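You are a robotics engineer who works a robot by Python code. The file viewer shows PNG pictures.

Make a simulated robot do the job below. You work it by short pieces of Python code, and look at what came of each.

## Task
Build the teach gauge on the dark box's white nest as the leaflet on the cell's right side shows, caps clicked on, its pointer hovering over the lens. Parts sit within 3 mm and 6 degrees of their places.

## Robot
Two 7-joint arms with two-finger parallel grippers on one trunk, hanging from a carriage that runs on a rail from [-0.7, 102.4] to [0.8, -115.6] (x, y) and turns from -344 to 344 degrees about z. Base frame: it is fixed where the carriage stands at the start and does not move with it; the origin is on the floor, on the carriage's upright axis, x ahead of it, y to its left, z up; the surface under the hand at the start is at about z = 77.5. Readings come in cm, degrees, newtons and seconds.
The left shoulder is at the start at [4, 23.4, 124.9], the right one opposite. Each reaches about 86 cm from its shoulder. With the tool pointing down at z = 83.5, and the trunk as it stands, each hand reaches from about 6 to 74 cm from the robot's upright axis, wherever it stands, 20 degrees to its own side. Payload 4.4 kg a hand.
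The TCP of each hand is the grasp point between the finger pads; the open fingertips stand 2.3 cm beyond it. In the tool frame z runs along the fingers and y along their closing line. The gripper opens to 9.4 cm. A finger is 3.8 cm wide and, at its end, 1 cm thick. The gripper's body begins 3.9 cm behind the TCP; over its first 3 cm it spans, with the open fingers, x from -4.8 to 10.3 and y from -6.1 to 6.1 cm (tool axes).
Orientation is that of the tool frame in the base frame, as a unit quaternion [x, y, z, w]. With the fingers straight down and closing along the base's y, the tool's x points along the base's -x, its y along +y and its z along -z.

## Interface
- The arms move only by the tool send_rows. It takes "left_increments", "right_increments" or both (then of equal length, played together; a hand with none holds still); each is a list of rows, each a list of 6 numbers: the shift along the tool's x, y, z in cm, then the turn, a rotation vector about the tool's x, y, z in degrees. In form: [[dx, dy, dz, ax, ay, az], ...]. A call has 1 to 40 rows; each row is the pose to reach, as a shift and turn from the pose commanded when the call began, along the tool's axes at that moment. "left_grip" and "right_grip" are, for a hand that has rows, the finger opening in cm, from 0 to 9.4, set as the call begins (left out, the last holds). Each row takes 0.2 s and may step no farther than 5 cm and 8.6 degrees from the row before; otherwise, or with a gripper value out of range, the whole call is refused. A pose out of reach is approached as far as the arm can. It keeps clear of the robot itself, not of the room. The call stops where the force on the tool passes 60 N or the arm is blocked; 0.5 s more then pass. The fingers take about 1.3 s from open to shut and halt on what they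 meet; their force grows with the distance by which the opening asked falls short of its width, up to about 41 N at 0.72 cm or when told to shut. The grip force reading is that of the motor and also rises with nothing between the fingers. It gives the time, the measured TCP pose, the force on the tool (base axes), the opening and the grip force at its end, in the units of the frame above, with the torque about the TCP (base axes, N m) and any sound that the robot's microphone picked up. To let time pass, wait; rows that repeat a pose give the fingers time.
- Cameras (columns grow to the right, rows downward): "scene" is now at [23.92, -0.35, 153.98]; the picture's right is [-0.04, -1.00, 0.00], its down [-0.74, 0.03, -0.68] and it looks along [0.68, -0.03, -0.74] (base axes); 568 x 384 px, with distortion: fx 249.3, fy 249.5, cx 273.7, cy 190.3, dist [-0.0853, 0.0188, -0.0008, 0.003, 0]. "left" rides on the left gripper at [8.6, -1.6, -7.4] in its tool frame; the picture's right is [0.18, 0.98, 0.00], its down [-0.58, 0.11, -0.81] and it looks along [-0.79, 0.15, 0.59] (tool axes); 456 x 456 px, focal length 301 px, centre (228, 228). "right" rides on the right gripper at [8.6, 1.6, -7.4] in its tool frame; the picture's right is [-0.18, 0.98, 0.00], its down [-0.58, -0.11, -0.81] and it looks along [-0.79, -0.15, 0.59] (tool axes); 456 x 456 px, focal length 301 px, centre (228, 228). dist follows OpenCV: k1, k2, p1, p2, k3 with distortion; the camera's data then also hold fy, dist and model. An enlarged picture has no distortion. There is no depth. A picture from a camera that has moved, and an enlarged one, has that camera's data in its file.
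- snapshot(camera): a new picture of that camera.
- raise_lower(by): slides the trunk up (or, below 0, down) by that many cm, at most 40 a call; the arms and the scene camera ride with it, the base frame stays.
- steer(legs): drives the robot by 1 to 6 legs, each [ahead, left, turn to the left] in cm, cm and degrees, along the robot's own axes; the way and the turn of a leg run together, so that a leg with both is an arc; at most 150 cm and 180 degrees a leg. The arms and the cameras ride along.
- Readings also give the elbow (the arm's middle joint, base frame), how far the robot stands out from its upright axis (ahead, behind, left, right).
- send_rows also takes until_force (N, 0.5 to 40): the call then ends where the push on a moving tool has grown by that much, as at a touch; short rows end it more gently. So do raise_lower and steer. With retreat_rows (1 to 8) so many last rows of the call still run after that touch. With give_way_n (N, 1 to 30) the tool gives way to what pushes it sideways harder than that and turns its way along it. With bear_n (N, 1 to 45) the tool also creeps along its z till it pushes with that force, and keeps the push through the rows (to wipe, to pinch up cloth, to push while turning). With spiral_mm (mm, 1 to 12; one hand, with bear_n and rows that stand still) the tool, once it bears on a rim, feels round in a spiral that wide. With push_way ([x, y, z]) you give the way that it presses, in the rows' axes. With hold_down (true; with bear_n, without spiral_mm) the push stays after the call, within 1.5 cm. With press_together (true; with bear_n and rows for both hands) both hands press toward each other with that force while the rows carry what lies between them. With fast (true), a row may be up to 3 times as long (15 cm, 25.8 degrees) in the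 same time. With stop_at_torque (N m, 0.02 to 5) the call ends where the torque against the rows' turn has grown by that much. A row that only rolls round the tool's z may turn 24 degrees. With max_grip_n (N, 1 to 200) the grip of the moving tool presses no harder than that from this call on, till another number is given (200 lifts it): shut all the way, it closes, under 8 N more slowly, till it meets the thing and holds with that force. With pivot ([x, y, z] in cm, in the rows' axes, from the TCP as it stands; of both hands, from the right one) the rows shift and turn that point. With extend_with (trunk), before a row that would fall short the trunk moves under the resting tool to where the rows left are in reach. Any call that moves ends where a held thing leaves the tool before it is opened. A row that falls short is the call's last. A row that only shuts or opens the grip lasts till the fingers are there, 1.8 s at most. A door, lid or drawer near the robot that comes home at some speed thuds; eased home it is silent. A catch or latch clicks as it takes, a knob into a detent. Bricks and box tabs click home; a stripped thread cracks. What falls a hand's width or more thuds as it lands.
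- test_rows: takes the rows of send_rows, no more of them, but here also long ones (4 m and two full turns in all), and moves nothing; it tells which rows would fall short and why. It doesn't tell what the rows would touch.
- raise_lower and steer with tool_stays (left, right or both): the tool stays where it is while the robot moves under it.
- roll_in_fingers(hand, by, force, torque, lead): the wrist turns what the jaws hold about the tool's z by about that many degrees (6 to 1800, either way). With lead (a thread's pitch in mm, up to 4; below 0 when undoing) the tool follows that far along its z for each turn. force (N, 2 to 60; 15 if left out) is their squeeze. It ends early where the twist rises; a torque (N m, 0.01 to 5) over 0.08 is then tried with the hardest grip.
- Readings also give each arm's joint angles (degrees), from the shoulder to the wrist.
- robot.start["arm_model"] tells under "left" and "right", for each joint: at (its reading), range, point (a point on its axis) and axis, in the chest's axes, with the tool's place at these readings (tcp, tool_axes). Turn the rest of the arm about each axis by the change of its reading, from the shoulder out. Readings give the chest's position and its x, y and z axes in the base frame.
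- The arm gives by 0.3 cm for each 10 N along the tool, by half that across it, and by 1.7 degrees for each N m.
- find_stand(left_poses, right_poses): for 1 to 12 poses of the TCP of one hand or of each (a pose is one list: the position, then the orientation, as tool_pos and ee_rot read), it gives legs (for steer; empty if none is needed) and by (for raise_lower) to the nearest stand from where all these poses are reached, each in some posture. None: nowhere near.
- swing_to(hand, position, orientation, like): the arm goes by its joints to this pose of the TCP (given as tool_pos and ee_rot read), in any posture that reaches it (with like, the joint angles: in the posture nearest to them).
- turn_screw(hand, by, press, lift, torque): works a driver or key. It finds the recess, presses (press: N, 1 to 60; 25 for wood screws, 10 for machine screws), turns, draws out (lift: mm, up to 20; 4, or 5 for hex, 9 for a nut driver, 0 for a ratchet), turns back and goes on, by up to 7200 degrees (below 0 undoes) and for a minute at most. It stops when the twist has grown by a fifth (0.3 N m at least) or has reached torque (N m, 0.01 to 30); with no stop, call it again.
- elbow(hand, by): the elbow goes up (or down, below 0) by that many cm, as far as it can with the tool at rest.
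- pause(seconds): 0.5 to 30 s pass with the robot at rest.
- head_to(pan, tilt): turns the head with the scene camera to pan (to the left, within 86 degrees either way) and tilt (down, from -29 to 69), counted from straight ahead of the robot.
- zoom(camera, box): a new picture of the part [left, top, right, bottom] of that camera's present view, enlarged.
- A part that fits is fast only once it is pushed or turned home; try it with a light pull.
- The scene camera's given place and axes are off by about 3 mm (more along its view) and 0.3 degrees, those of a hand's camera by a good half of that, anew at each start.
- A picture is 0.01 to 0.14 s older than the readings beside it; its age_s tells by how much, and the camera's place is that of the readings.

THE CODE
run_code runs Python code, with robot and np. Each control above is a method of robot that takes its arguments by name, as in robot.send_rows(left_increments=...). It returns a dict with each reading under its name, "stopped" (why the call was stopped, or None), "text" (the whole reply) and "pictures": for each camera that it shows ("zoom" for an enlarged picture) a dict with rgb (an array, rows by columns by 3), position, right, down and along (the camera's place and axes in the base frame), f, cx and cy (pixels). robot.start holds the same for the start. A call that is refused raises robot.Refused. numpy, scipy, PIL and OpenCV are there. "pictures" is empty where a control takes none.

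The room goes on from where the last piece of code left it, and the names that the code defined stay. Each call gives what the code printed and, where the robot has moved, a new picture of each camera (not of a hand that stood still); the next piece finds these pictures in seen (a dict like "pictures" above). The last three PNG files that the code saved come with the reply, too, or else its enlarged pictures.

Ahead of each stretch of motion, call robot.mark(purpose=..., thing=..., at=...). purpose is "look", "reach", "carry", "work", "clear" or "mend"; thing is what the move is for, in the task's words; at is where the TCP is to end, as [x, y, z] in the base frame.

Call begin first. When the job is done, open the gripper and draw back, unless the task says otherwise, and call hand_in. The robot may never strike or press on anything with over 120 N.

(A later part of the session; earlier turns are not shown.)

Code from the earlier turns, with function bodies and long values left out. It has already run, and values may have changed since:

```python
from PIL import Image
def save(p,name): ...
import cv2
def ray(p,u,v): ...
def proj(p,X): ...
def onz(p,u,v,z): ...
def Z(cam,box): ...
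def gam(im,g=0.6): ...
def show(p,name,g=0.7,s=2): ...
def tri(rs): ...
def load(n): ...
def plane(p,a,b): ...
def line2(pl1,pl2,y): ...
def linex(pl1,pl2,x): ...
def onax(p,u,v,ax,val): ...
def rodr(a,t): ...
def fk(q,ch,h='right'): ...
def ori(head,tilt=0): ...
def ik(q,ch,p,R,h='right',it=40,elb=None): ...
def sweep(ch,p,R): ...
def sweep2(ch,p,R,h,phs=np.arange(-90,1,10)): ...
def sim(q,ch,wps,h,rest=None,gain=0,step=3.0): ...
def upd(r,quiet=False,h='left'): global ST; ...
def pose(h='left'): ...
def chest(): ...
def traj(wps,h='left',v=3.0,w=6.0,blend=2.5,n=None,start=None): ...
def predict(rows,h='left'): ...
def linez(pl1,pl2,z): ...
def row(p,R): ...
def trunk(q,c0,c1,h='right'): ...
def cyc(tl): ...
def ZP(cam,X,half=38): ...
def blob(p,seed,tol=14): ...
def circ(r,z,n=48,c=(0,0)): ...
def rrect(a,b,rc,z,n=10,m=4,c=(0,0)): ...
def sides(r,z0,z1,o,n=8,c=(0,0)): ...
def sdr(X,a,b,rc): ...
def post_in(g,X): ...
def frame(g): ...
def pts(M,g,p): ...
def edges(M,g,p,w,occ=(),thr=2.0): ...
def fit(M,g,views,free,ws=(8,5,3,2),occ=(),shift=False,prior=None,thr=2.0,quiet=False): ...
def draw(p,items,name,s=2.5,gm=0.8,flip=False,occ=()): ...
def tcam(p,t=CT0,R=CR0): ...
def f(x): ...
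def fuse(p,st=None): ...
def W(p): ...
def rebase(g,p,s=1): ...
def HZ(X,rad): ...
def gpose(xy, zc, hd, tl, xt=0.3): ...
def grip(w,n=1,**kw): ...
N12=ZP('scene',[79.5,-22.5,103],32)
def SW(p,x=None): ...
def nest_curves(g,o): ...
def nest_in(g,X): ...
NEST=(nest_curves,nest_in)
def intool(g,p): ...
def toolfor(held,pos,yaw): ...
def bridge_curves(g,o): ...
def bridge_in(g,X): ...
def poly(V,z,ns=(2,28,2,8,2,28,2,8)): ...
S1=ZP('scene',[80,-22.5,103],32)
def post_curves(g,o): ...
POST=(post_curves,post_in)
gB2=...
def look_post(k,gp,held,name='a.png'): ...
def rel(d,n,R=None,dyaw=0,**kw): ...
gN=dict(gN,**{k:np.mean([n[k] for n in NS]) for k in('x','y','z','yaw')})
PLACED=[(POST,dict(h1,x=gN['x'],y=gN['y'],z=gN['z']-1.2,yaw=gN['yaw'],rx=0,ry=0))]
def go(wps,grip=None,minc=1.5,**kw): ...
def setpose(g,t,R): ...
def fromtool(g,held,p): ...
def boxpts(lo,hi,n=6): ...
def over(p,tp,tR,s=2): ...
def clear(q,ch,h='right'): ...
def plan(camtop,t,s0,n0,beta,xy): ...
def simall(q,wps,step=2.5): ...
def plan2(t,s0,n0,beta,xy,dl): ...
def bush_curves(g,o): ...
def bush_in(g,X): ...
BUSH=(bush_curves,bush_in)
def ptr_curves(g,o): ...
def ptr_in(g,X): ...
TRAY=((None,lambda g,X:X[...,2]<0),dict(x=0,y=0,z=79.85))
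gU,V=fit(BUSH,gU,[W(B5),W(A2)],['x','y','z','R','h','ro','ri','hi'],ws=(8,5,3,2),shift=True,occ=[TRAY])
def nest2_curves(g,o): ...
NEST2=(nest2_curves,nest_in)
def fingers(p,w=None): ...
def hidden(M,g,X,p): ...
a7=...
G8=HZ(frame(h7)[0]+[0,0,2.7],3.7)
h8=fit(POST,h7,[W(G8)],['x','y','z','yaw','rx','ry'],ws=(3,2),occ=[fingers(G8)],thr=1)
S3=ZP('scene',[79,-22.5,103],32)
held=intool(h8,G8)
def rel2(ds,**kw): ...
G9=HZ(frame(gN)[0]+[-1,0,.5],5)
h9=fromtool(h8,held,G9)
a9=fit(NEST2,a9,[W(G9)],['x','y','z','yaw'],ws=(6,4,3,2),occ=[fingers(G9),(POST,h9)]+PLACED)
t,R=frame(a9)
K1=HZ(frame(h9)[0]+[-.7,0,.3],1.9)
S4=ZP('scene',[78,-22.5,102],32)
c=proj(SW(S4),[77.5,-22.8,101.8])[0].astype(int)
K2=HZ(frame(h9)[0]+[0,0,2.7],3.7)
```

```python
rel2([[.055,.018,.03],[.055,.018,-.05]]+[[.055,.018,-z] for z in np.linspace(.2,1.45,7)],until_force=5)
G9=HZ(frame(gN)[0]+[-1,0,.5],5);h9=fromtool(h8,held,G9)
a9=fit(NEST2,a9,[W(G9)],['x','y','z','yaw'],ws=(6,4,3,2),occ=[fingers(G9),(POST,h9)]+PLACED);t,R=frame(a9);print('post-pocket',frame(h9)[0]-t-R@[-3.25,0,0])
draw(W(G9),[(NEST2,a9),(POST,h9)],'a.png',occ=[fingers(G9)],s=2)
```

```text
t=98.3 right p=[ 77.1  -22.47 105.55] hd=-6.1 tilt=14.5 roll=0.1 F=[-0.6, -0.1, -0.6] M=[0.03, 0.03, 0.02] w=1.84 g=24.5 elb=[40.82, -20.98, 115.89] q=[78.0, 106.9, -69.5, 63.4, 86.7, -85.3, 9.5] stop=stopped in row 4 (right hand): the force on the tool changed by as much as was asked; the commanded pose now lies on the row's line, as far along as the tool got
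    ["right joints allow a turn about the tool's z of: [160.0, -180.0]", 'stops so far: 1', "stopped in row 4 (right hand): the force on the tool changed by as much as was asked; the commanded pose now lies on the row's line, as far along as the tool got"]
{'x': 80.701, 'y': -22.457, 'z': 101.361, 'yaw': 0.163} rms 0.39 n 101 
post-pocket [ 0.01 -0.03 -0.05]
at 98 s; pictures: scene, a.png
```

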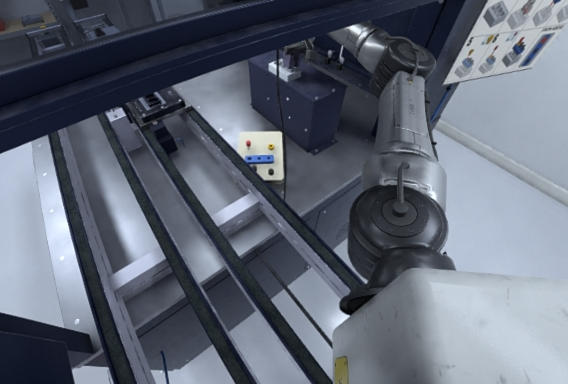

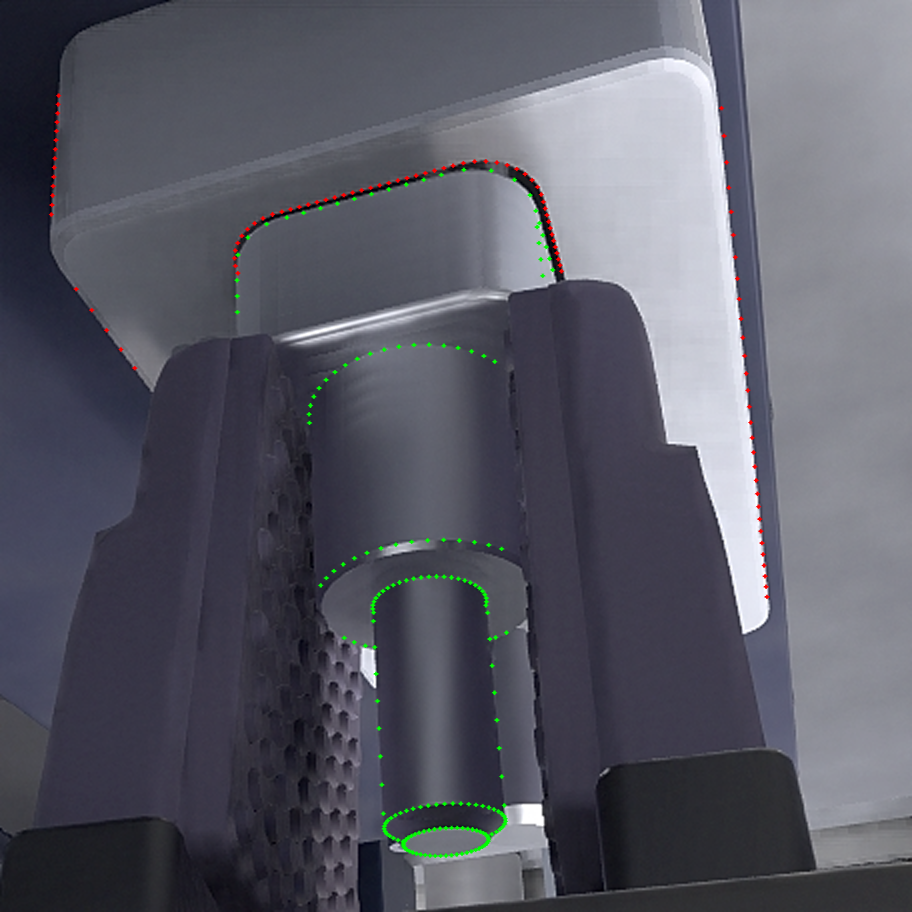

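```python
K3=HZ(frame(h9)[0]+[-.7,0,.3],1.9)
def rect(p,c,z,s=300,h=1.9):
    a=np.arange(-h,h,1/s);Y,X=np.meshgrid(-a,-a);P=np.c_[X.ravel()+c[0],Y.ravel()+c[1],np.full(X.size,z)];q=(proj(p,P)-.5).reshape(*X.shape,2).astype(np.float32)
    return cv2.remap(gam(p['rgb'],.7),q[...,0],q[...,1],cv2.INTER_CUBIC)
tp_=frame(h9)[0];im=rect(W(K3),tp_,tp_[2]+.02)
for a_,col in((1.40,(0,255,0)),(1.444,(255,0,0))):
    for X in rrect(a_,a_,.61,0,20,8)[0]@rodr([0,0,1],np.radians(.45)).T:cv2.circle(im,(int((1.9-X[1])*300),int((1.9-X[0])*300)),2,col,-1)
Image.fromarray(im).save('a.png')
S4=ZP('scene',[78,-22.5,102],32);c=proj(SW(S4),[77.5,-22.8,101.8])[0].astype(int)
Image.fromarray(cv2.resize(gam(S4['rgb'][c[1]-60:c[1]+60,c[0]-80:c[0]+80],.7),None,fx=8,fy=8,interpolation=cv2.INTER_CUBIC)).save('b.png')
print('post1 in tool',K3['tR'].T@(frame(a9)[0]+[0,0,2.2]-K3['tp']),K3['tR'].T@(frame(a9)[0]+[0,0,4.4]-K3['tp']))
```

```text
post1 in tool [-2.95  0.39  2.81] [-3.5   0.39  0.68]
at 98 s; pictures: a.png, b.png
```

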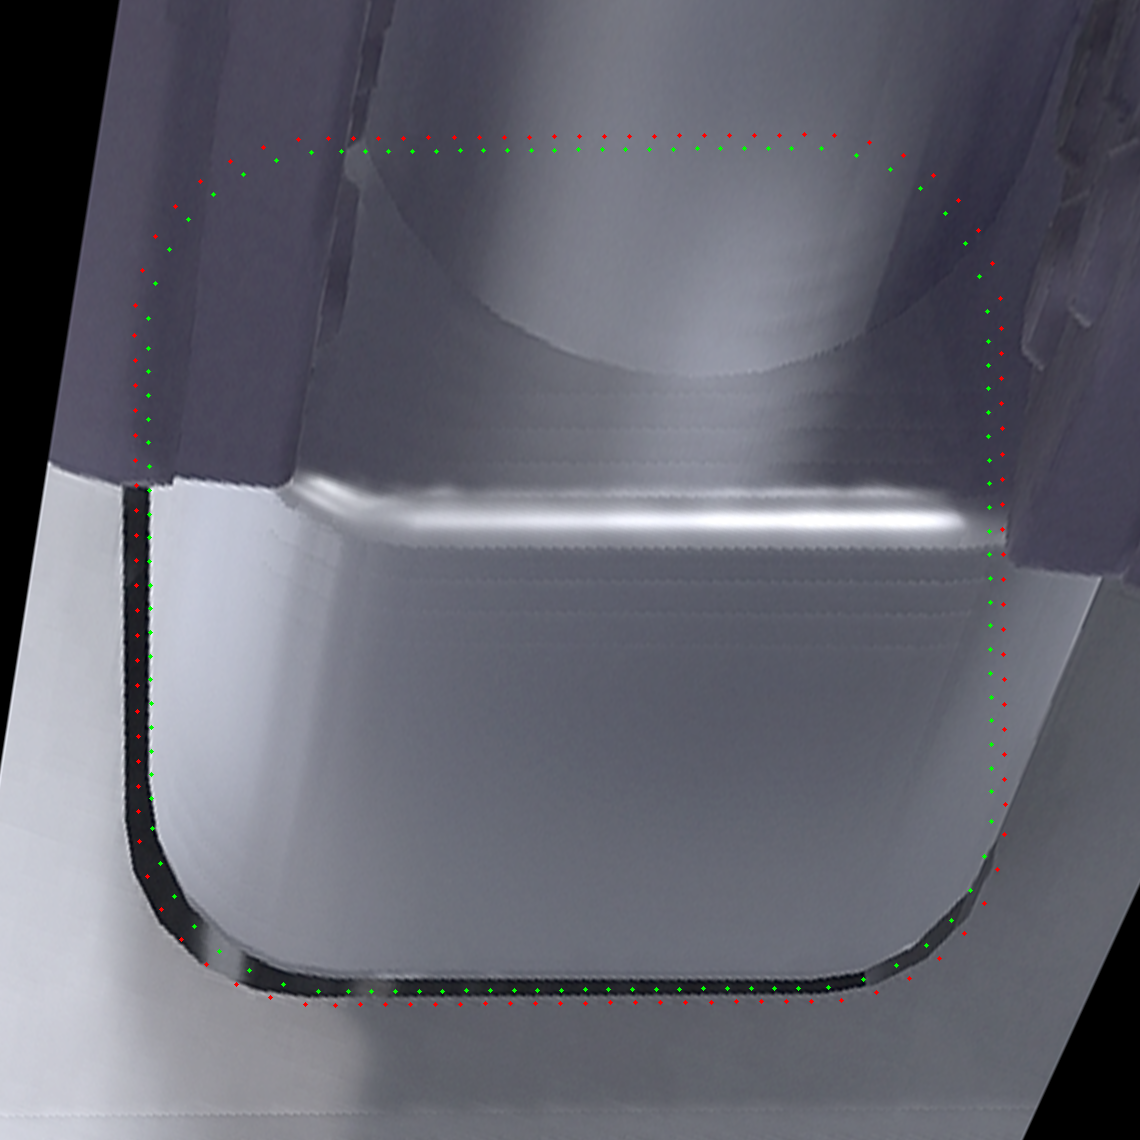

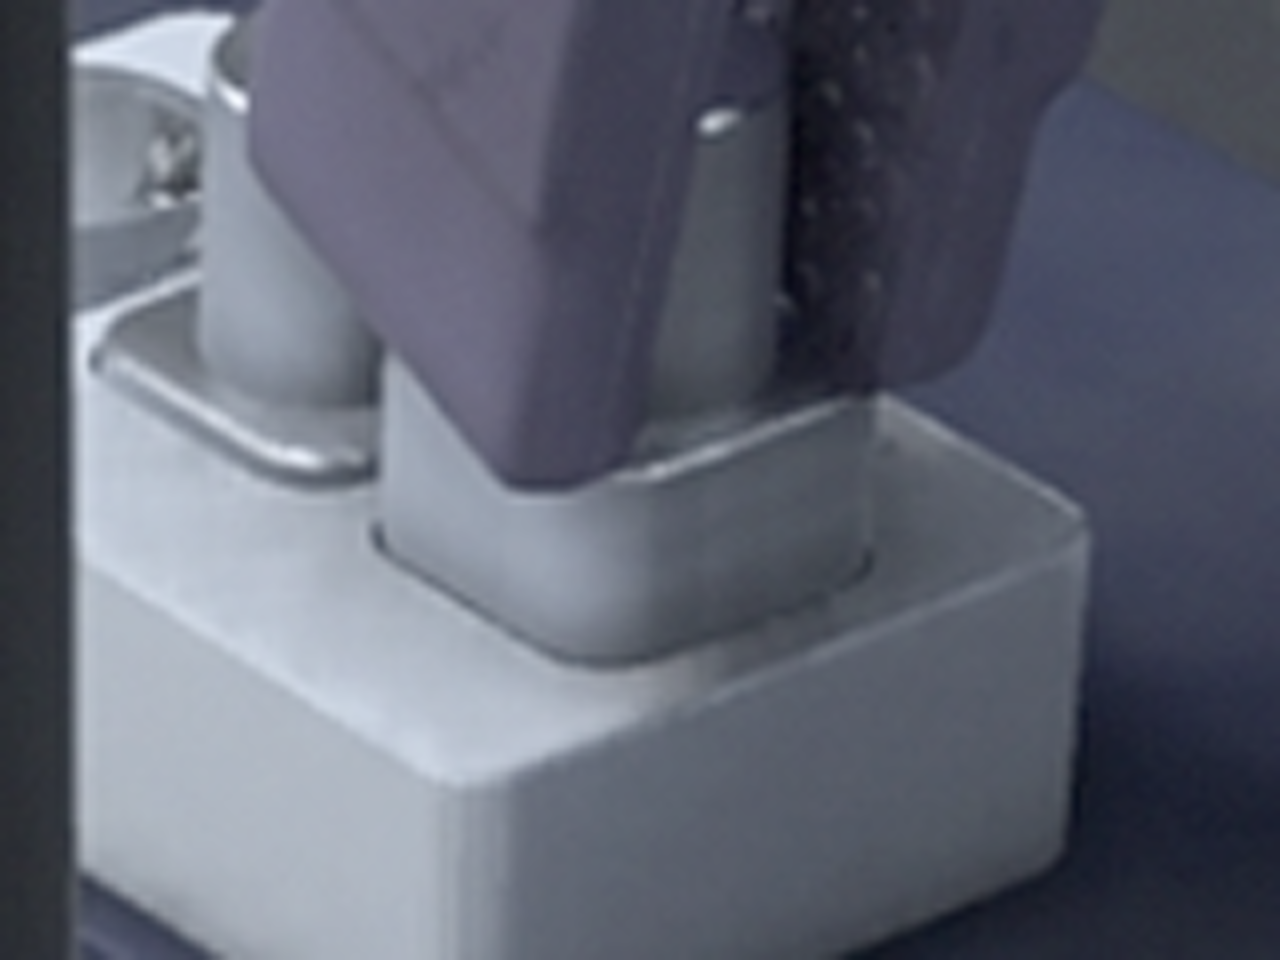

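```python
rel2([[.012,.05,.05],[.012,.05,.0]]+[[.012,.05,-z] for z in np.linspace(.15,1.45,7)],until_force=5)
G9=HZ(frame(gN)[0]+[-1,0,.5],5);h9=fromtool(h8,held,G9)
a9=fit(NEST2,a9,[W(G9)],['x','y','z','yaw'],ws=(6,4,3,2),occ=[fingers(G9),(POST,h9)]+PLACED);t,R=frame(a9);print('post-pocket',frame(h9)[0]-t-R@[-3.25,0,0])
draw(W(G9),[(NEST2,a9),(POST,h9)],'a.png',occ=[fingers(G9)],s=2)
```

```text
t=99.8 right p=[ 77.1  -22.45 105.51] hd=-6.1 tilt=14.5 roll=0.1 F=[-0.5, 0.1, -0.1] M=[0.0, -0.03, -0.02] w=1.84 g=24.6 elb=[40.82, -20.98, 115.89] q=[78.0, 107.0, -69.6, 63.5, 86.8, -85.2, 9.6] stop=stopped in row 5 (right hand): the force on the tool changed by as much as was asked; the commanded pose now lies on the row's line, as far along as the tool got
    ["right joints allow a turn about the tool's z of: [160.0, -180.0]", 'stops so far: 1', "stopped in row 5 (right hand): the force on the tool changed by as much as was asked; the commanded pose now lies on the row's line, as far along as the tool got"]
{'x': 80.773, 'y': -22.52, 'z': 101.293, 'yaw': 0.478} rms 0.37 n 100 
post-pocket [-0.05  0.02 -0.07]
at 100 s; pictures: scene, a.png
```

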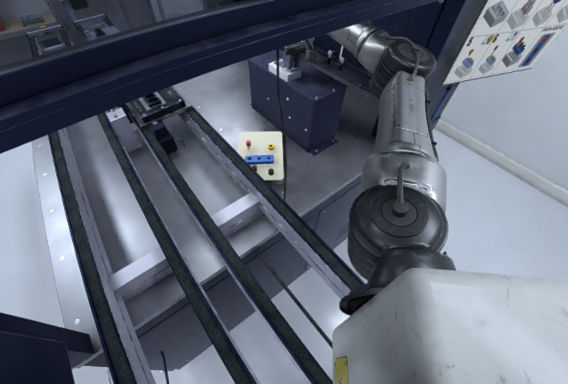

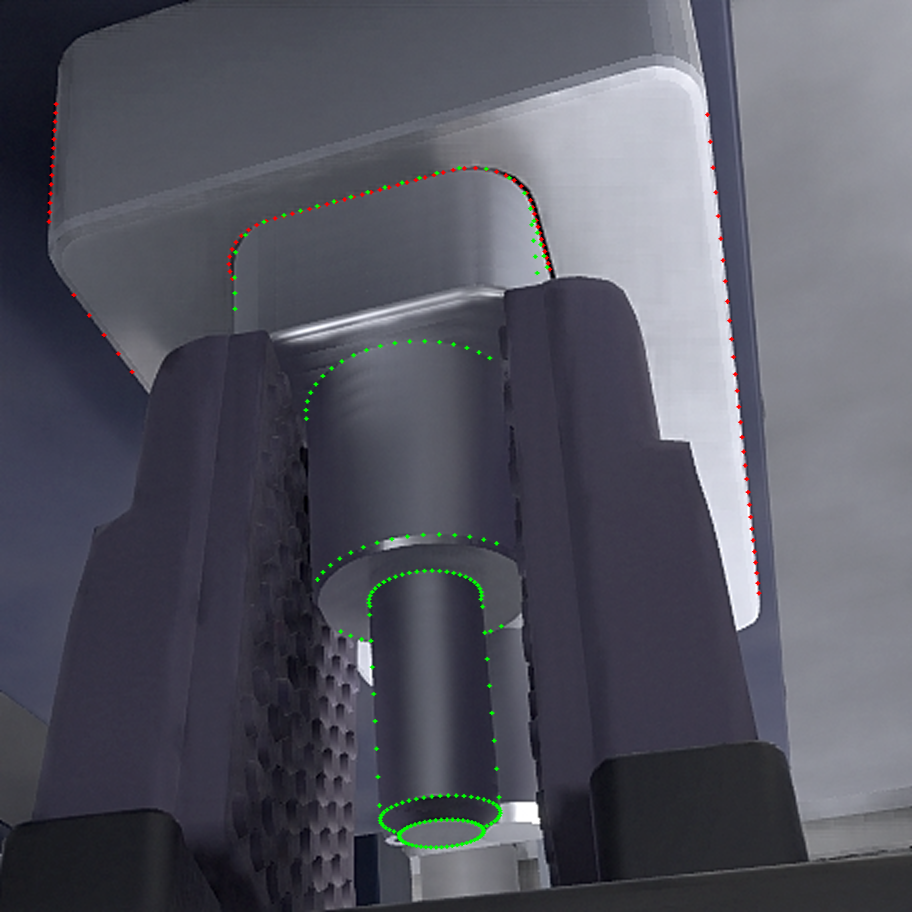

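```python
S5=ZP('scene',[79,-22.5,103],32)
def hole(p,X):
    c=proj(SW(p),X)[0].astype(int);w=p['rgb'][c[1]-12:c[1]+13,c[0]-12:c[0]+13,2].astype(float);m=np.clip(np.median(w)-w-8,0,None);v,u=np.mgrid[-12:13,-12:13]
    return onax(SW(p),c[0]+.5+(m*u).sum()/m.sum(),c[1]+.5+(m*v).sum()/m.sum(),1,-18.95)
Xh=onax(SW(N12),466/2.5,620/2.5,1,-18.95)
for nm,p in [('N12',N12),('S1',S1),('S3',S3),('S4',S4),('S5',S5)]:
    d=Xh-hole(p,Xh);v=SW(p);v['position']=v['position']+d;print(nm,d,end=' ')
    fit(NEST,dict(gN,x=80.7,y=-22.7,z=101.3,ks=()),[v],['x','y','yaw'],ws=(4,3,2),occ=[fingers(G9),(POST,h9)]+PLACED)
c=proj(SW(S5),[79,-22.5,103.5])[0].astype(int)
Image.fromarray(cv2.resize(gam(S5['rgb'][c[1]-80:c[1]+80,c[0]-100:c[0]+100],.7),None,fx=7,fy=7,interpolation=cv2.INTER_CUBIC)).save('b.png')
K4=HZ(frame(a9)[0]+[0,0,3],2.2);show(K4,'a.png',.8,2)
```

```text
N12 [0.04 0.   0.06] {'x': 80.871, 'y': -22.755, 'yaw': 0.66} rms 0.43 n 80 
S1 [0.04 0.   0.02] {'x': 80.807, 'y': -22.692, 'yaw': 0.72} rms 0.36 n 76 
S3 [0.05 0.   0.01] {'x': 80.867, 'y': -22.696, 'yaw': 0.749} rms 0.43 n 75 
S4 [0.06 0.   0.01] {'x': 81.045, 'y': -22.697, 'yaw': 0.59} rms 0.47 n 78 
S5 [ 0.08  0.   -0.02] {'x': 81.039, 'y': -22.704, 'yaw': 0.637} rms 0.43 n 79
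at 100 s; pictures: b.png, a.png
```

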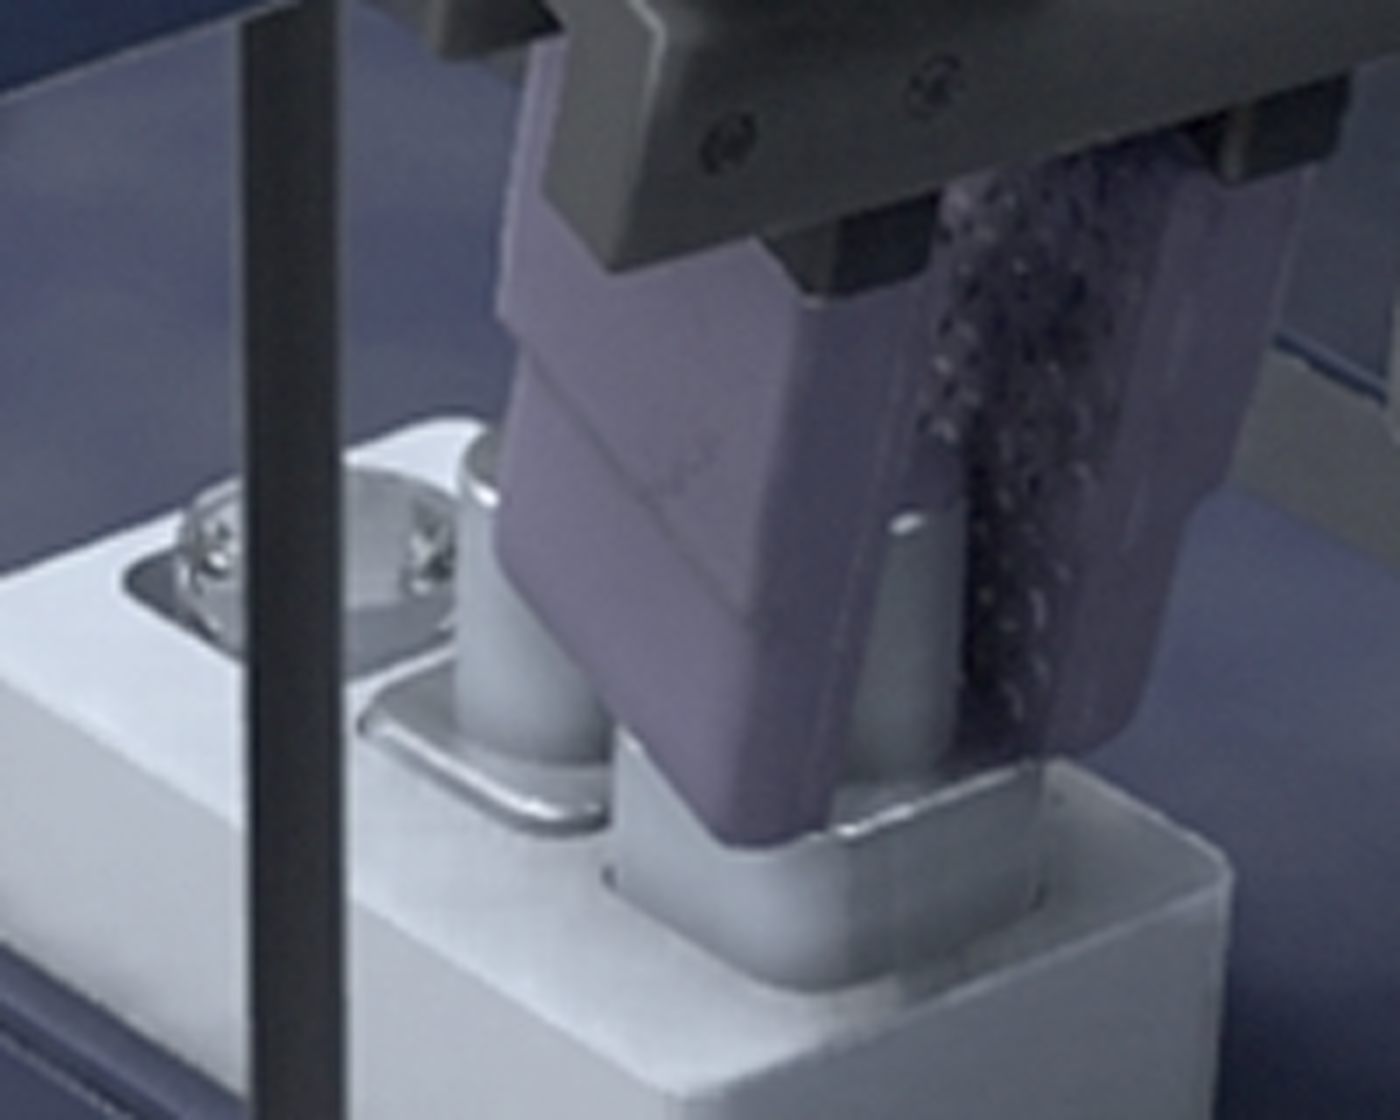

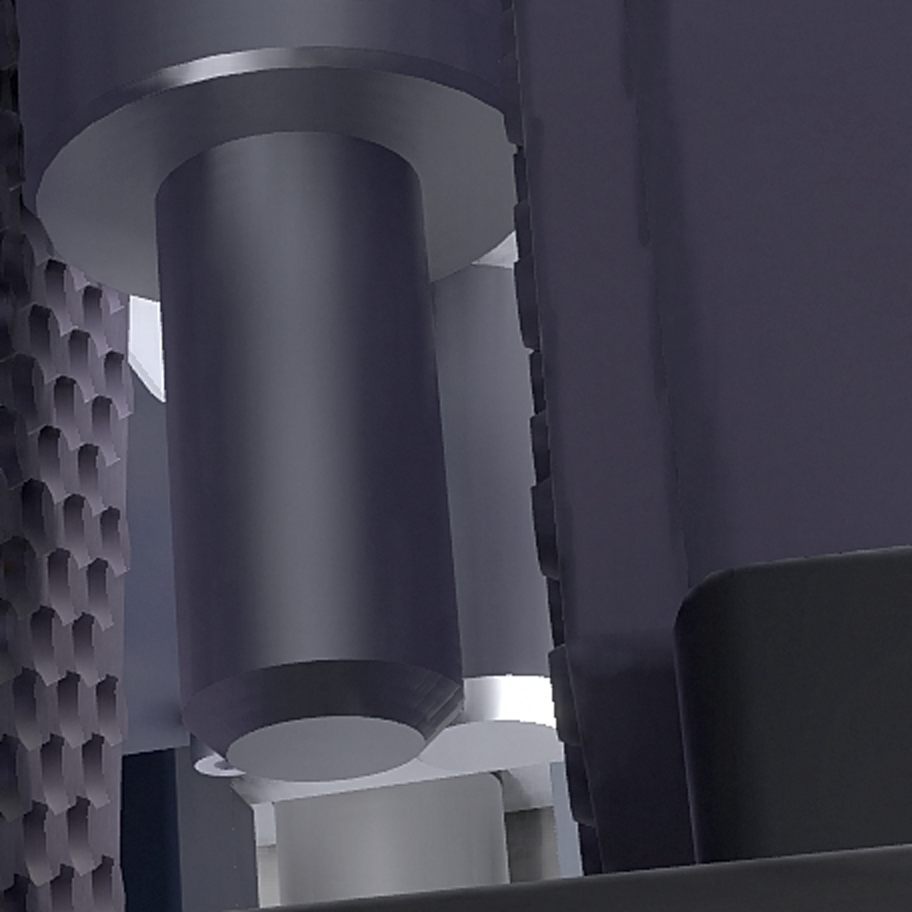

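```python
def down(): return (pose('right')[1].T@[0,0,-1.]).round(4).tolist()
r=upd(robot.send_rows(right_increments=[[0]*6]*2,bear_n=7,spiral_mm=2,push_way=down()),h='right')
G10=HZ(frame(gN)[0]+[-1,0,.5],5);h9=fromtool(h8,held,G10)
a10=fit(NEST2,a9,[W(G10)],['x','y','z','yaw'],ws=(9,6,4,3,2),occ=[fingers(G10),(POST,h9)]+PLACED);t,R=frame(a10);print('post-pocket',frame(h9)[0]-t-R@[-3.25,0,0])
draw(W(G10),[(NEST2,a10),(POST,h9)],'a.png',occ=[fingers(G10)],s=2)
```

```text
t=117.6 right p=[ 77.26 -22.45 104.35] hd=-6.4 tilt=14.7 roll=0.3 F=[-1.0, 1.3, 6.8] M=[0.02, 0.02, 0.11] w=1.84 g=24.5 elb=[40.84, -20.68, 116.14] q=[75.6, 107.4, -70.8, 63.7, 89.1, -82.3, 10.1] stop=None
    ['left_mean force: [-0.04, -0.05, 0.0]', 'right_mean force: [-0.24, -0.11, 6.16]', "right joints allow a turn about the tool's z of: [160.0, -180.0]", 'the right tool went since the first touch: [0.19, 0.03, -0.01]', 'stops so far: 1']
{'x': 81.005, 'y': -22.548, 'z': 101.206, 'yaw': -0.01} rms 0.19 n 74 
post-pocket [-0.05  0.06 -1.14]
at 118 s; pictures: scene, right, a.png
```

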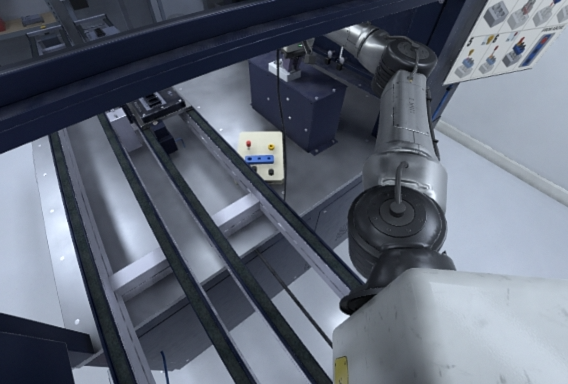

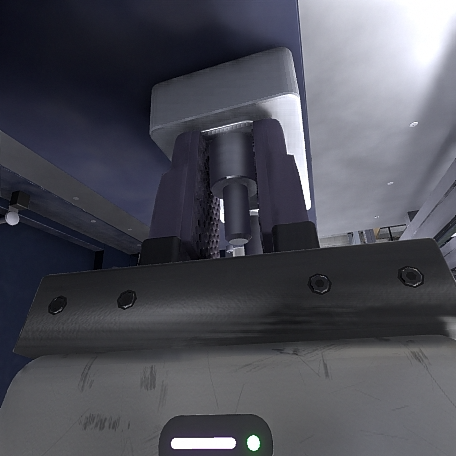

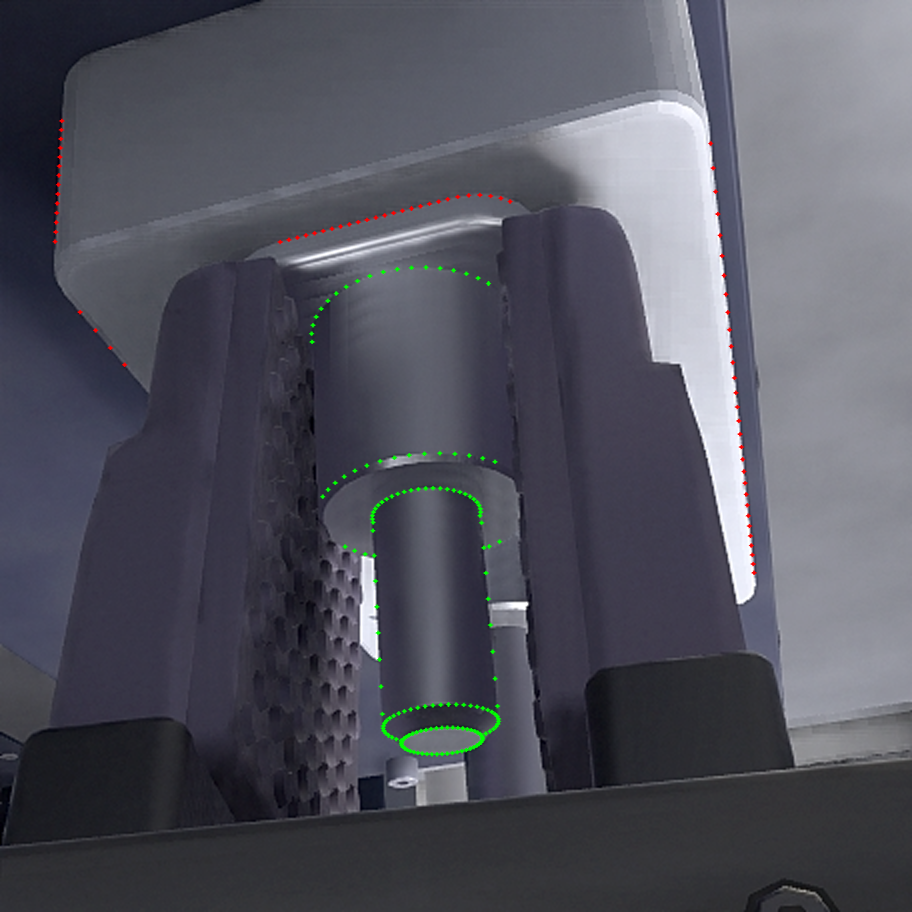

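```python
robot.mark(purpose='clear',thing='second post',at=list(G10['tp']+[-1.2,0,5.5]))
grip(4.1)
p0,Rp=pose('right')
go([(p0+[-1.2,0,5.5],Rp)],v=2.0)
G11=HZ([79,-22.5,103],5.2)
pa_=dict(h9,rx=0,ry=0,z=100.1);pb_=dict(pa_,x=pa_['x']+3.25)
a11=fit(NEST2,dict(a10,z=101.3,x=80.95),[W(G11)],['x','y','z','yaw'],ws=(12,8,5,3,2),occ=[fingers(G11),(POST,pa_),(POST,pb_)])
G12=HZ([79.3,-22.5,103.7],3.8)
pa_=fit(POST,pa_,[W(G12)],['x','y','z','rx','ry'],ws=(14,9,5,3,2),occ=[fingers(G12),(NEST,a11)],thr=1)
pb_=fit(POST,dict(pa_,x=pa_['x']+3.25),[W(G12)],['x','y','z','rx','ry'],ws=(9,5,3,2),occ=[fingers(G12),(NEST,a11),(POST,pa_)],thr=1)
draw(W(G11),[(NEST2,a11),(POST,pa_),(POST,pb_)],'a.png',occ=[fingers(G11)])
S6=ZP('scene',[79,-22.5,103],32);show(S6,'b.png',.8,2)
```

```text
t=118.9 right p=[ 77.25 -22.45 104.37] hd=-6.4 tilt=14.7 roll=0.3 F=[-0.5, 1.0, -0.2] M=[0.01, 0.01, 0.0] w=4.06 g=0.1 elb=[40.84, -20.68, 116.14] q=[75.6, 107.3, -70.7, 63.6, 89.1, -82.3, 10.1] stop=None
    ['left_mean force: [0.06, 0.12, 0.2]', 'right_mean force: [-0.09, -0.02, 0.03]', "right joints allow a turn about the tool's z of: [160.0, -180.0]", 'stops so far: 1']
pred right [ 40.44 -21.1  116.88] [ 74.3 107.6 -59.9  64.3  85.3 -91.1  10.1] ('bar', 1.6) 0.0
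t=120.3 right p=[ 76.09 -22.45 109.65] hd=-6.4 tilt=14.7 roll=0.3 F=[0.3, -0.8, 0.2] M=[0.04, 0.01, -0.01] w=4.06 g=0.1 elb=[40.5, -21.12, 117.07] q=[73.9, 108.0, -60.4, 64.3, 86.0, -90.4, 10.0] stop=None
    ["right joints allow a turn about the tool's z of: [160.0, -180.0]", 'stops so far: 1']
{'x': 81.087, 'y': -22.441, 'z': 101.33, 'yaw': 0.316} rms 0.68 n 143 
{'x': 77.735, 'y': -22.403, 'z': 100.207, 'rx': 0.056, 'ry': -0.147} rms 0.37 n 211 
{'x': 80.935, 'y': -22.408, 'z': 100.205, 'rx': 0.035, 'ry': -0.157} rms 0.34 n 163
at 120 s; pictures: scene, right, a.png, b.png
```

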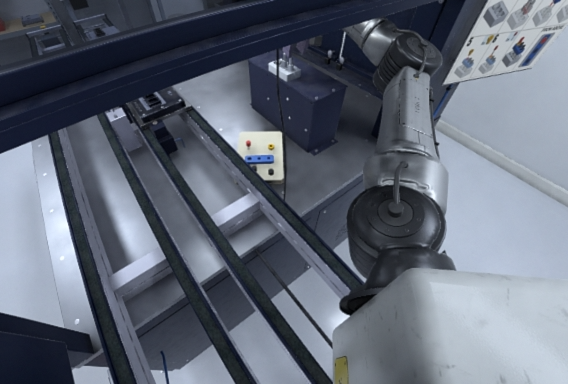

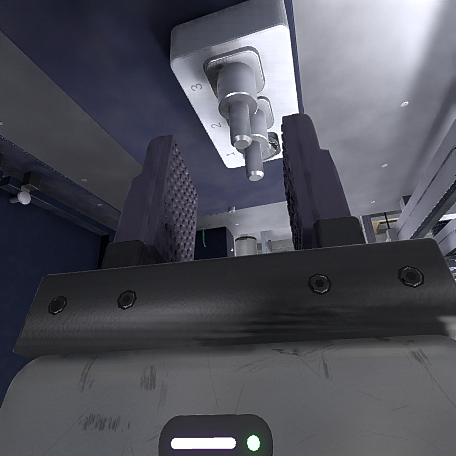

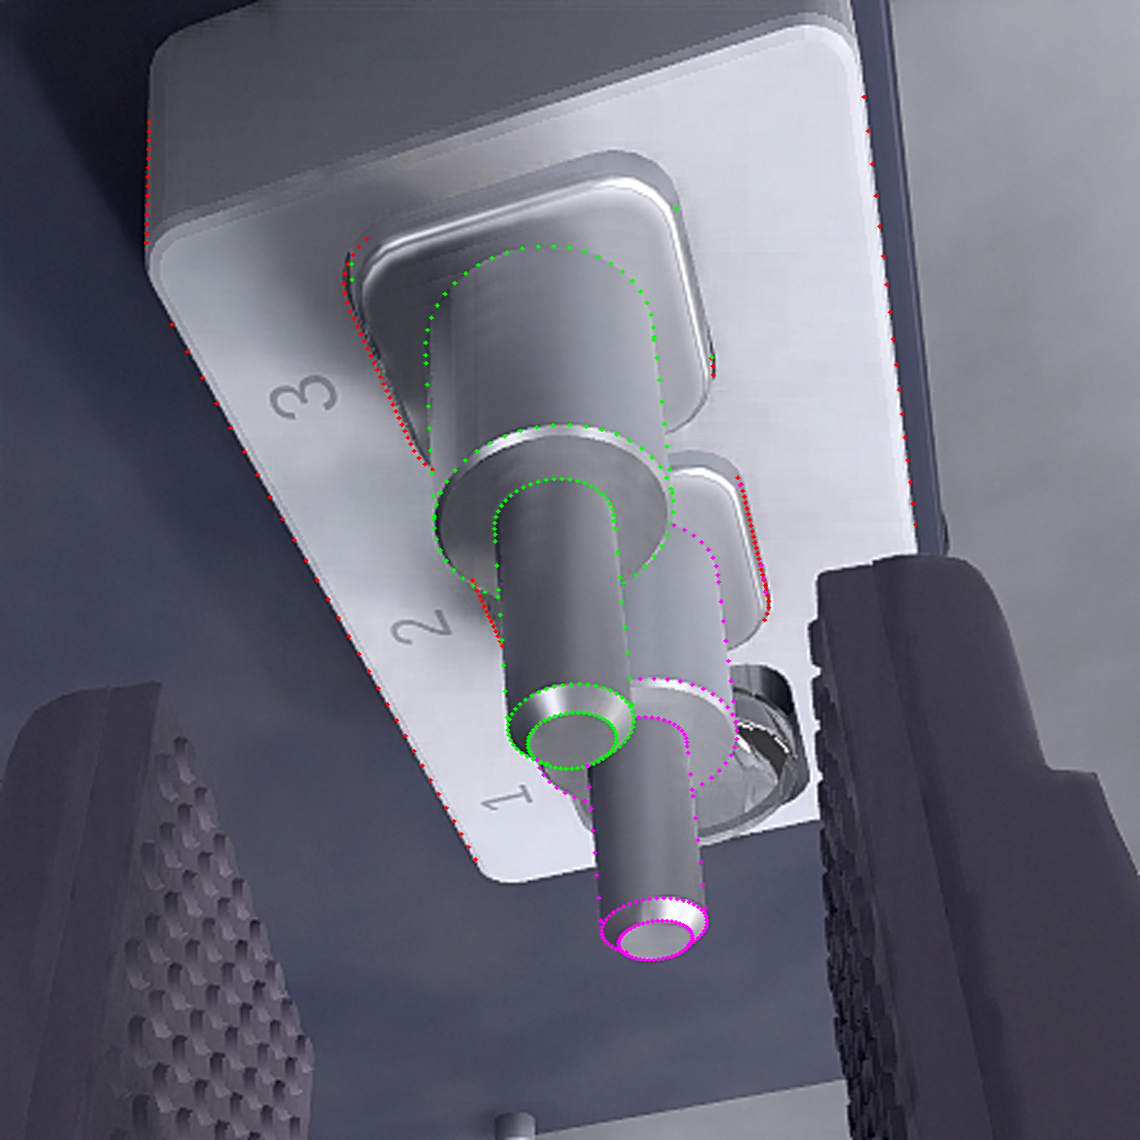

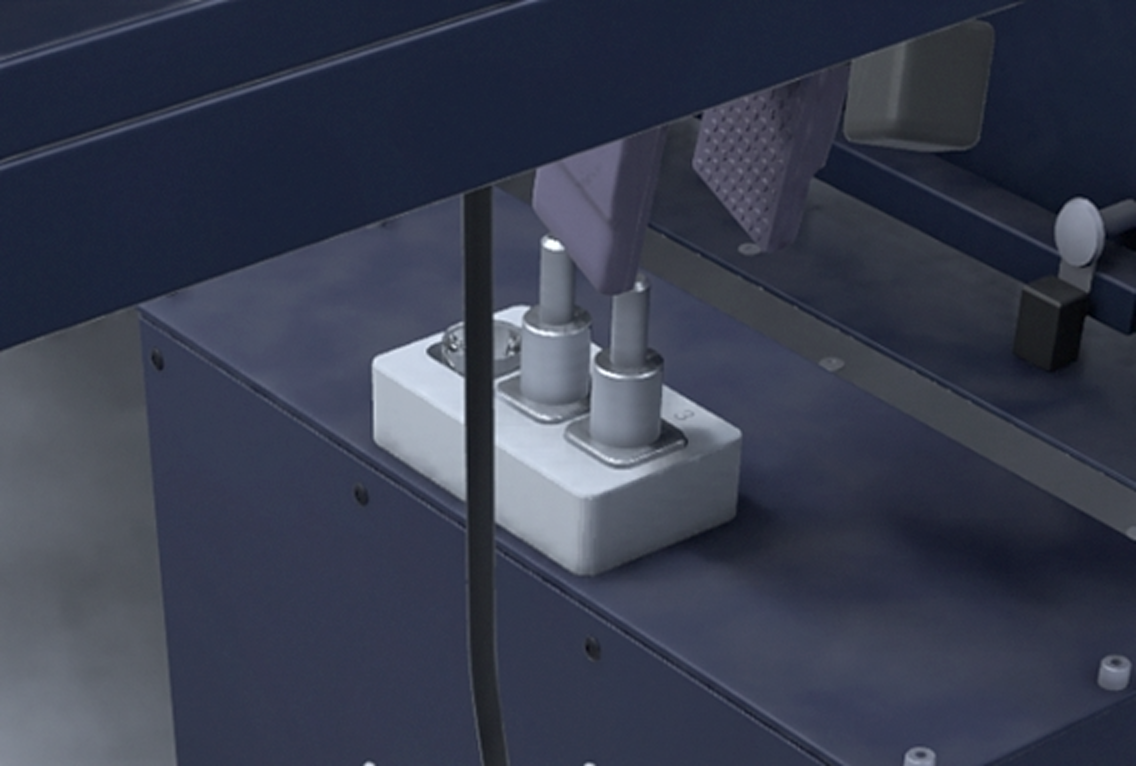

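```python
PLACED=[(POST,pa_),(POST,pb_)];gN=dict(a11,x=pb_['x']+.03,y=pb_['y']-.02,z=pb_['z']+1.2)
tB,RB=frame(gB2)
pg,Rg=gpose(tB+RB@[-1.3,0,0],79.8+.2,gB2['yaw'],10,xt=0.0)
robot.mark(purpose='reach',thing='blue bridge',at=list(pg))
upd(robot.elbow(hand='right',by=-5),h='right')
go([([73.5,-12,108],ori(10,14)),([69,-6.5,98],ori(38,11)),(pg+[0,-.5,6],Rg),(pg+[0,0,2.5],Rg)],grip=4.4,v=2.8,blend=1.8)
J1=HZ(tB+[0,0,.8],5.5)
def bridge_curves(g,o):
    a,b,B,c=g['L1'],g['L2'],g['B'],g['c'];V=[(b,B-c),(b-c,B),(-a+c,B),(-a,B-c),(-a,c-B),(c-a,-B),(b-c,-B),(b,c-B)];p=g['pitch'];hs=((-p,g['rs']),(0,g['rs']),(p,g['rb']))
    return [poly(V,g['h']-.02),poly(V,0.02)]+[circ(r+g['ch'],g['h'],36,(x,0)) for x,r in hs]+[circ(r,g['h']-g['ch'],36,(x,0)) for x,r in hs]
BRIDGE=(bridge_curves,bridge_in)
gB4=dict(gB2,pitch=3.25,rs=.541,rb=.724,ch=.08,h=1.2,B=1.59,L1=4.9,L2=4.9)
gB4=fit(BRIDGE,gB4,[W(J1)],['x','y','z','yaw'],ws=(10,7,4,2),occ=[fingers(J1)]);draw(W(J1),[(BRIDGE,gB4)],'a.png',occ=[fingers(J1)])
```

```text
t=121.6 right p=[ 76.14 -22.44 109.68] hd=-6.5 tilt=14.7 roll=0.5 F=[0.5, -0.2, -0.1] M=[0.02, 0.01, -0.02] w=4.06 g=0.1 elb=[41.87, -20.06, 112.25] q=[103.3, 104.2, -72.7, 64.0, 70.8, -100.7, 7.8] stop=None
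    ['stops so far: 1']
pred right [ 38.39 -22.57 109.43] [ 101.1  111.4 -115.7  101.    86.2  -66.2  -18.5] ('g_conv', 4.3) 0.0
t=125.6 right p=[66.63 -3.74 84.83] hd=55.5 tilt=9.8 roll=-0.1 F=[-0.5, 0.1, -0.1] M=[0.02, 0.0, -0.01] w=4.38 g=0.0 elb=[38.43, -22.21, 108.79] q=[104.7, 112.3, -118.1, 100.5, 85.1, -67.6, -19.6] stop=None
    ["right joints allow a turn about the tool's z of: [190.0, -150.0]", 'stops so far: 1']
{'x': 67.753, 'y': -1.889, 'z': 79.673, 'yaw': 55.108} rms 0.39 n 301
at 126 s; pictures: scene, right, a.png
```

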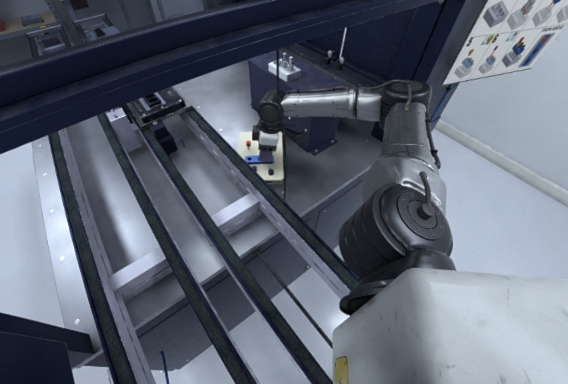

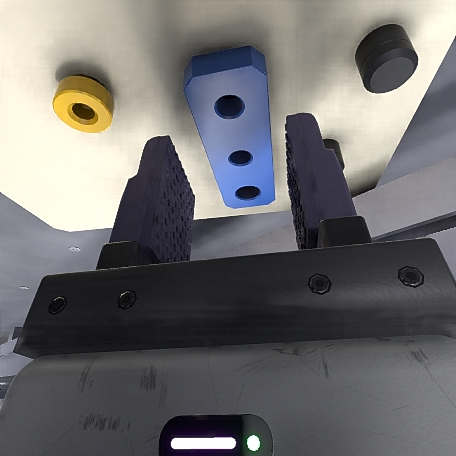

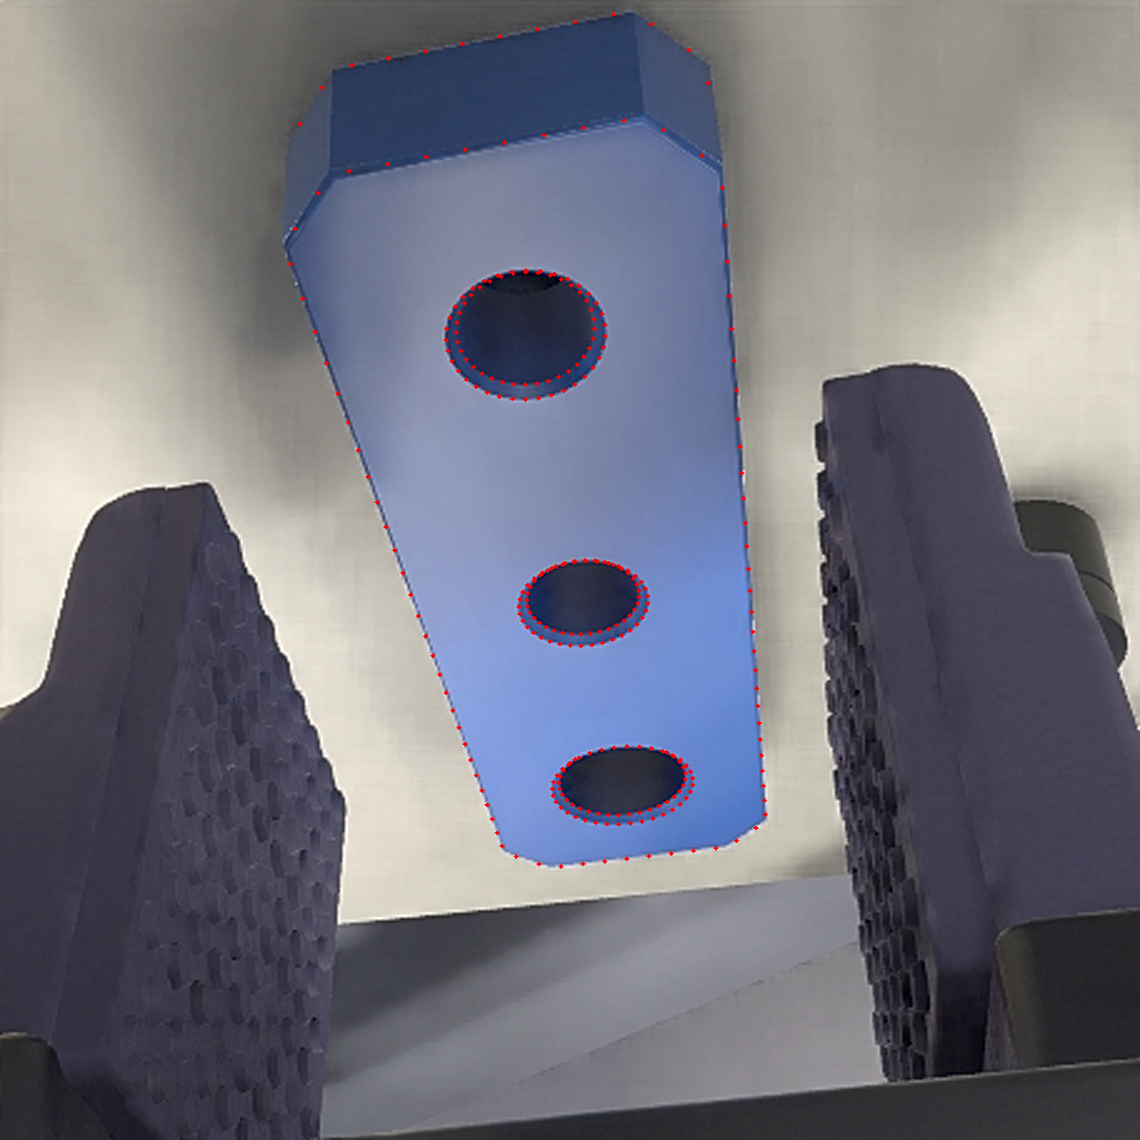

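```python
J2=HZ([70.25,-8.8,80.6],1.6);J3=HZ([60.7,-1.7,80.6],1.6)
gU2=fit(BUSH,gU,[W(J2)],['x','y','z'],ws=(25,15,8,5,3),occ=[TRAY]);gU2=fit(BUSH,gU2,[W(J2)],['x','y','z','rx','ry','h','ro','ri','hi','c'],ws=(6,4,2),occ=[TRAY]);draw(W(J2),[(BUSH,gU2)],'a.png',occ=[TRAY],s=2)
def cap_curves(g,o): return [circ(g['R'],g['zb']),circ(g['R'],g['h']-g['c']),circ(g['rt'],g['h']),sides(g['R'],0.1,g['h']-g['c'],o,12)]
def cap_in(g,X):
    r=np.linalg.norm(X[...,:2],axis=-1);z=X[...,2];return (z>g['zb']+.01)&(z<g['h']-.01)&(r<np.interp(z,[g['h']-g['c'],g['h']],[g['R'],g['rt']])-.012)
CAP=(cap_curves,cap_in)
c_=onz(W(fuse(seen['right'])),390,75,81.2);print(c_)
gC2=fit(CAP,dict(x=c_[0],y=c_[1],z=79.7,R=.88,h=1.5,c=.2,rt=.68,zb=0,rx=0,ry=0),[W(J3)],['x','y','R','h','c','rt'],ws=(20,12,8,5,3),thr=.8);draw(W(J3),[(CAP,gC2)],'b.png',gm=.6,s=2)
tB,RB=frame(gB4)
pg,Rg=gpose(tB+RB@[-1.3,0,0],gB4['z']+.2,gB4['yaw'],10,xt=0.0)
go([(pg,Rg)],v=1.0,start=(J1['tp'],J1['tR']),until_force=6)
grip(0)
J4=HZ(tB+[0,0,.8],5.5);gB5=fit(BRIDGE,gB4,[W(J4)],['x','y','z','yaw','rx','ry'],ws=(8,5,3,2),occ=[fingers(J4)]);draw(W(J4),[(BRIDGE,gB5)],'c.png',occ=[fingers(J4)],s=2)
held=intool(gB5,J4);print(held[0])
```

```text
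{'x': 70.157, 'y': -8.709, 'z': 80.975} rms 0.50 n 175 
{'x': 70.161, 'y': -8.707, 'z': 80.977, 'rx': -0.093, 'ry': -0.096, 'h': 0.852, 'ro': 0.578, 'ri': 0.426, 'hi': 0.153, 'c': 0.063} rms 0.30 n 176 
[60.72 -1.61 81.2 ]
{'x': 60.696, 'y': -1.58, 'R': 0.905, 'h': 1.556, 'c': 0.204, 'rt': 0.703} rms 0.33 n 141 
pred right [ 38.99 -22.11 108.72] [ 104.9  110.3 -122.9   99.1   84.8  -62.7  -18.2] ('g_conv', 4.1) 0.0
t=127.2 right p=[66.86 -3.25 82.58] hd=55.0 tilt=9.8 roll=-0.1 F=[0.1, 0.6, 0.6] M=[-0.02, 0.02, 0.0] w=4.38 g=0.0 elb=[38.82, -22.07, 109.13] q=[104.1, 110.2, -122.3, 98.9, 85.2, -62.8, -18.4] stop=None
    ["right joints allow a turn about the tool's z of: [190.0, -150.0]", 'stops so far: 1']
t=128.5 right p=[66.75 -3.31 82.65] hd=54.9 tilt=9.9 roll=0.1 F=[0.0, 0.0, 0.4] M=[0.02, 0.01, -0.02] w=3.17 g=24.3 elb=[38.82, -22.07, 109.13] q=[104.0, 110.3, -122.1, 99.0, 85.3, -62.9, -18.5] stop=None
    ['left_mean force: [0.07, 0.04, 0.24]', 'right_mean force: [0.04, 0.06, -0.04]', "right joints allow a turn about the tool's z of: [190.0, -150.0]", 'stops so far: 1']
{'x': 67.775, 'y': -1.913, 'z': 79.742, 'yaw': 55.069, 'rx': 0.085, 'ry': -0.021} rms 0.35 n 257 
[-1.21 -0.    3.12]
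at 129 s; pictures: scene, right, a.png, b.png, c.png
```

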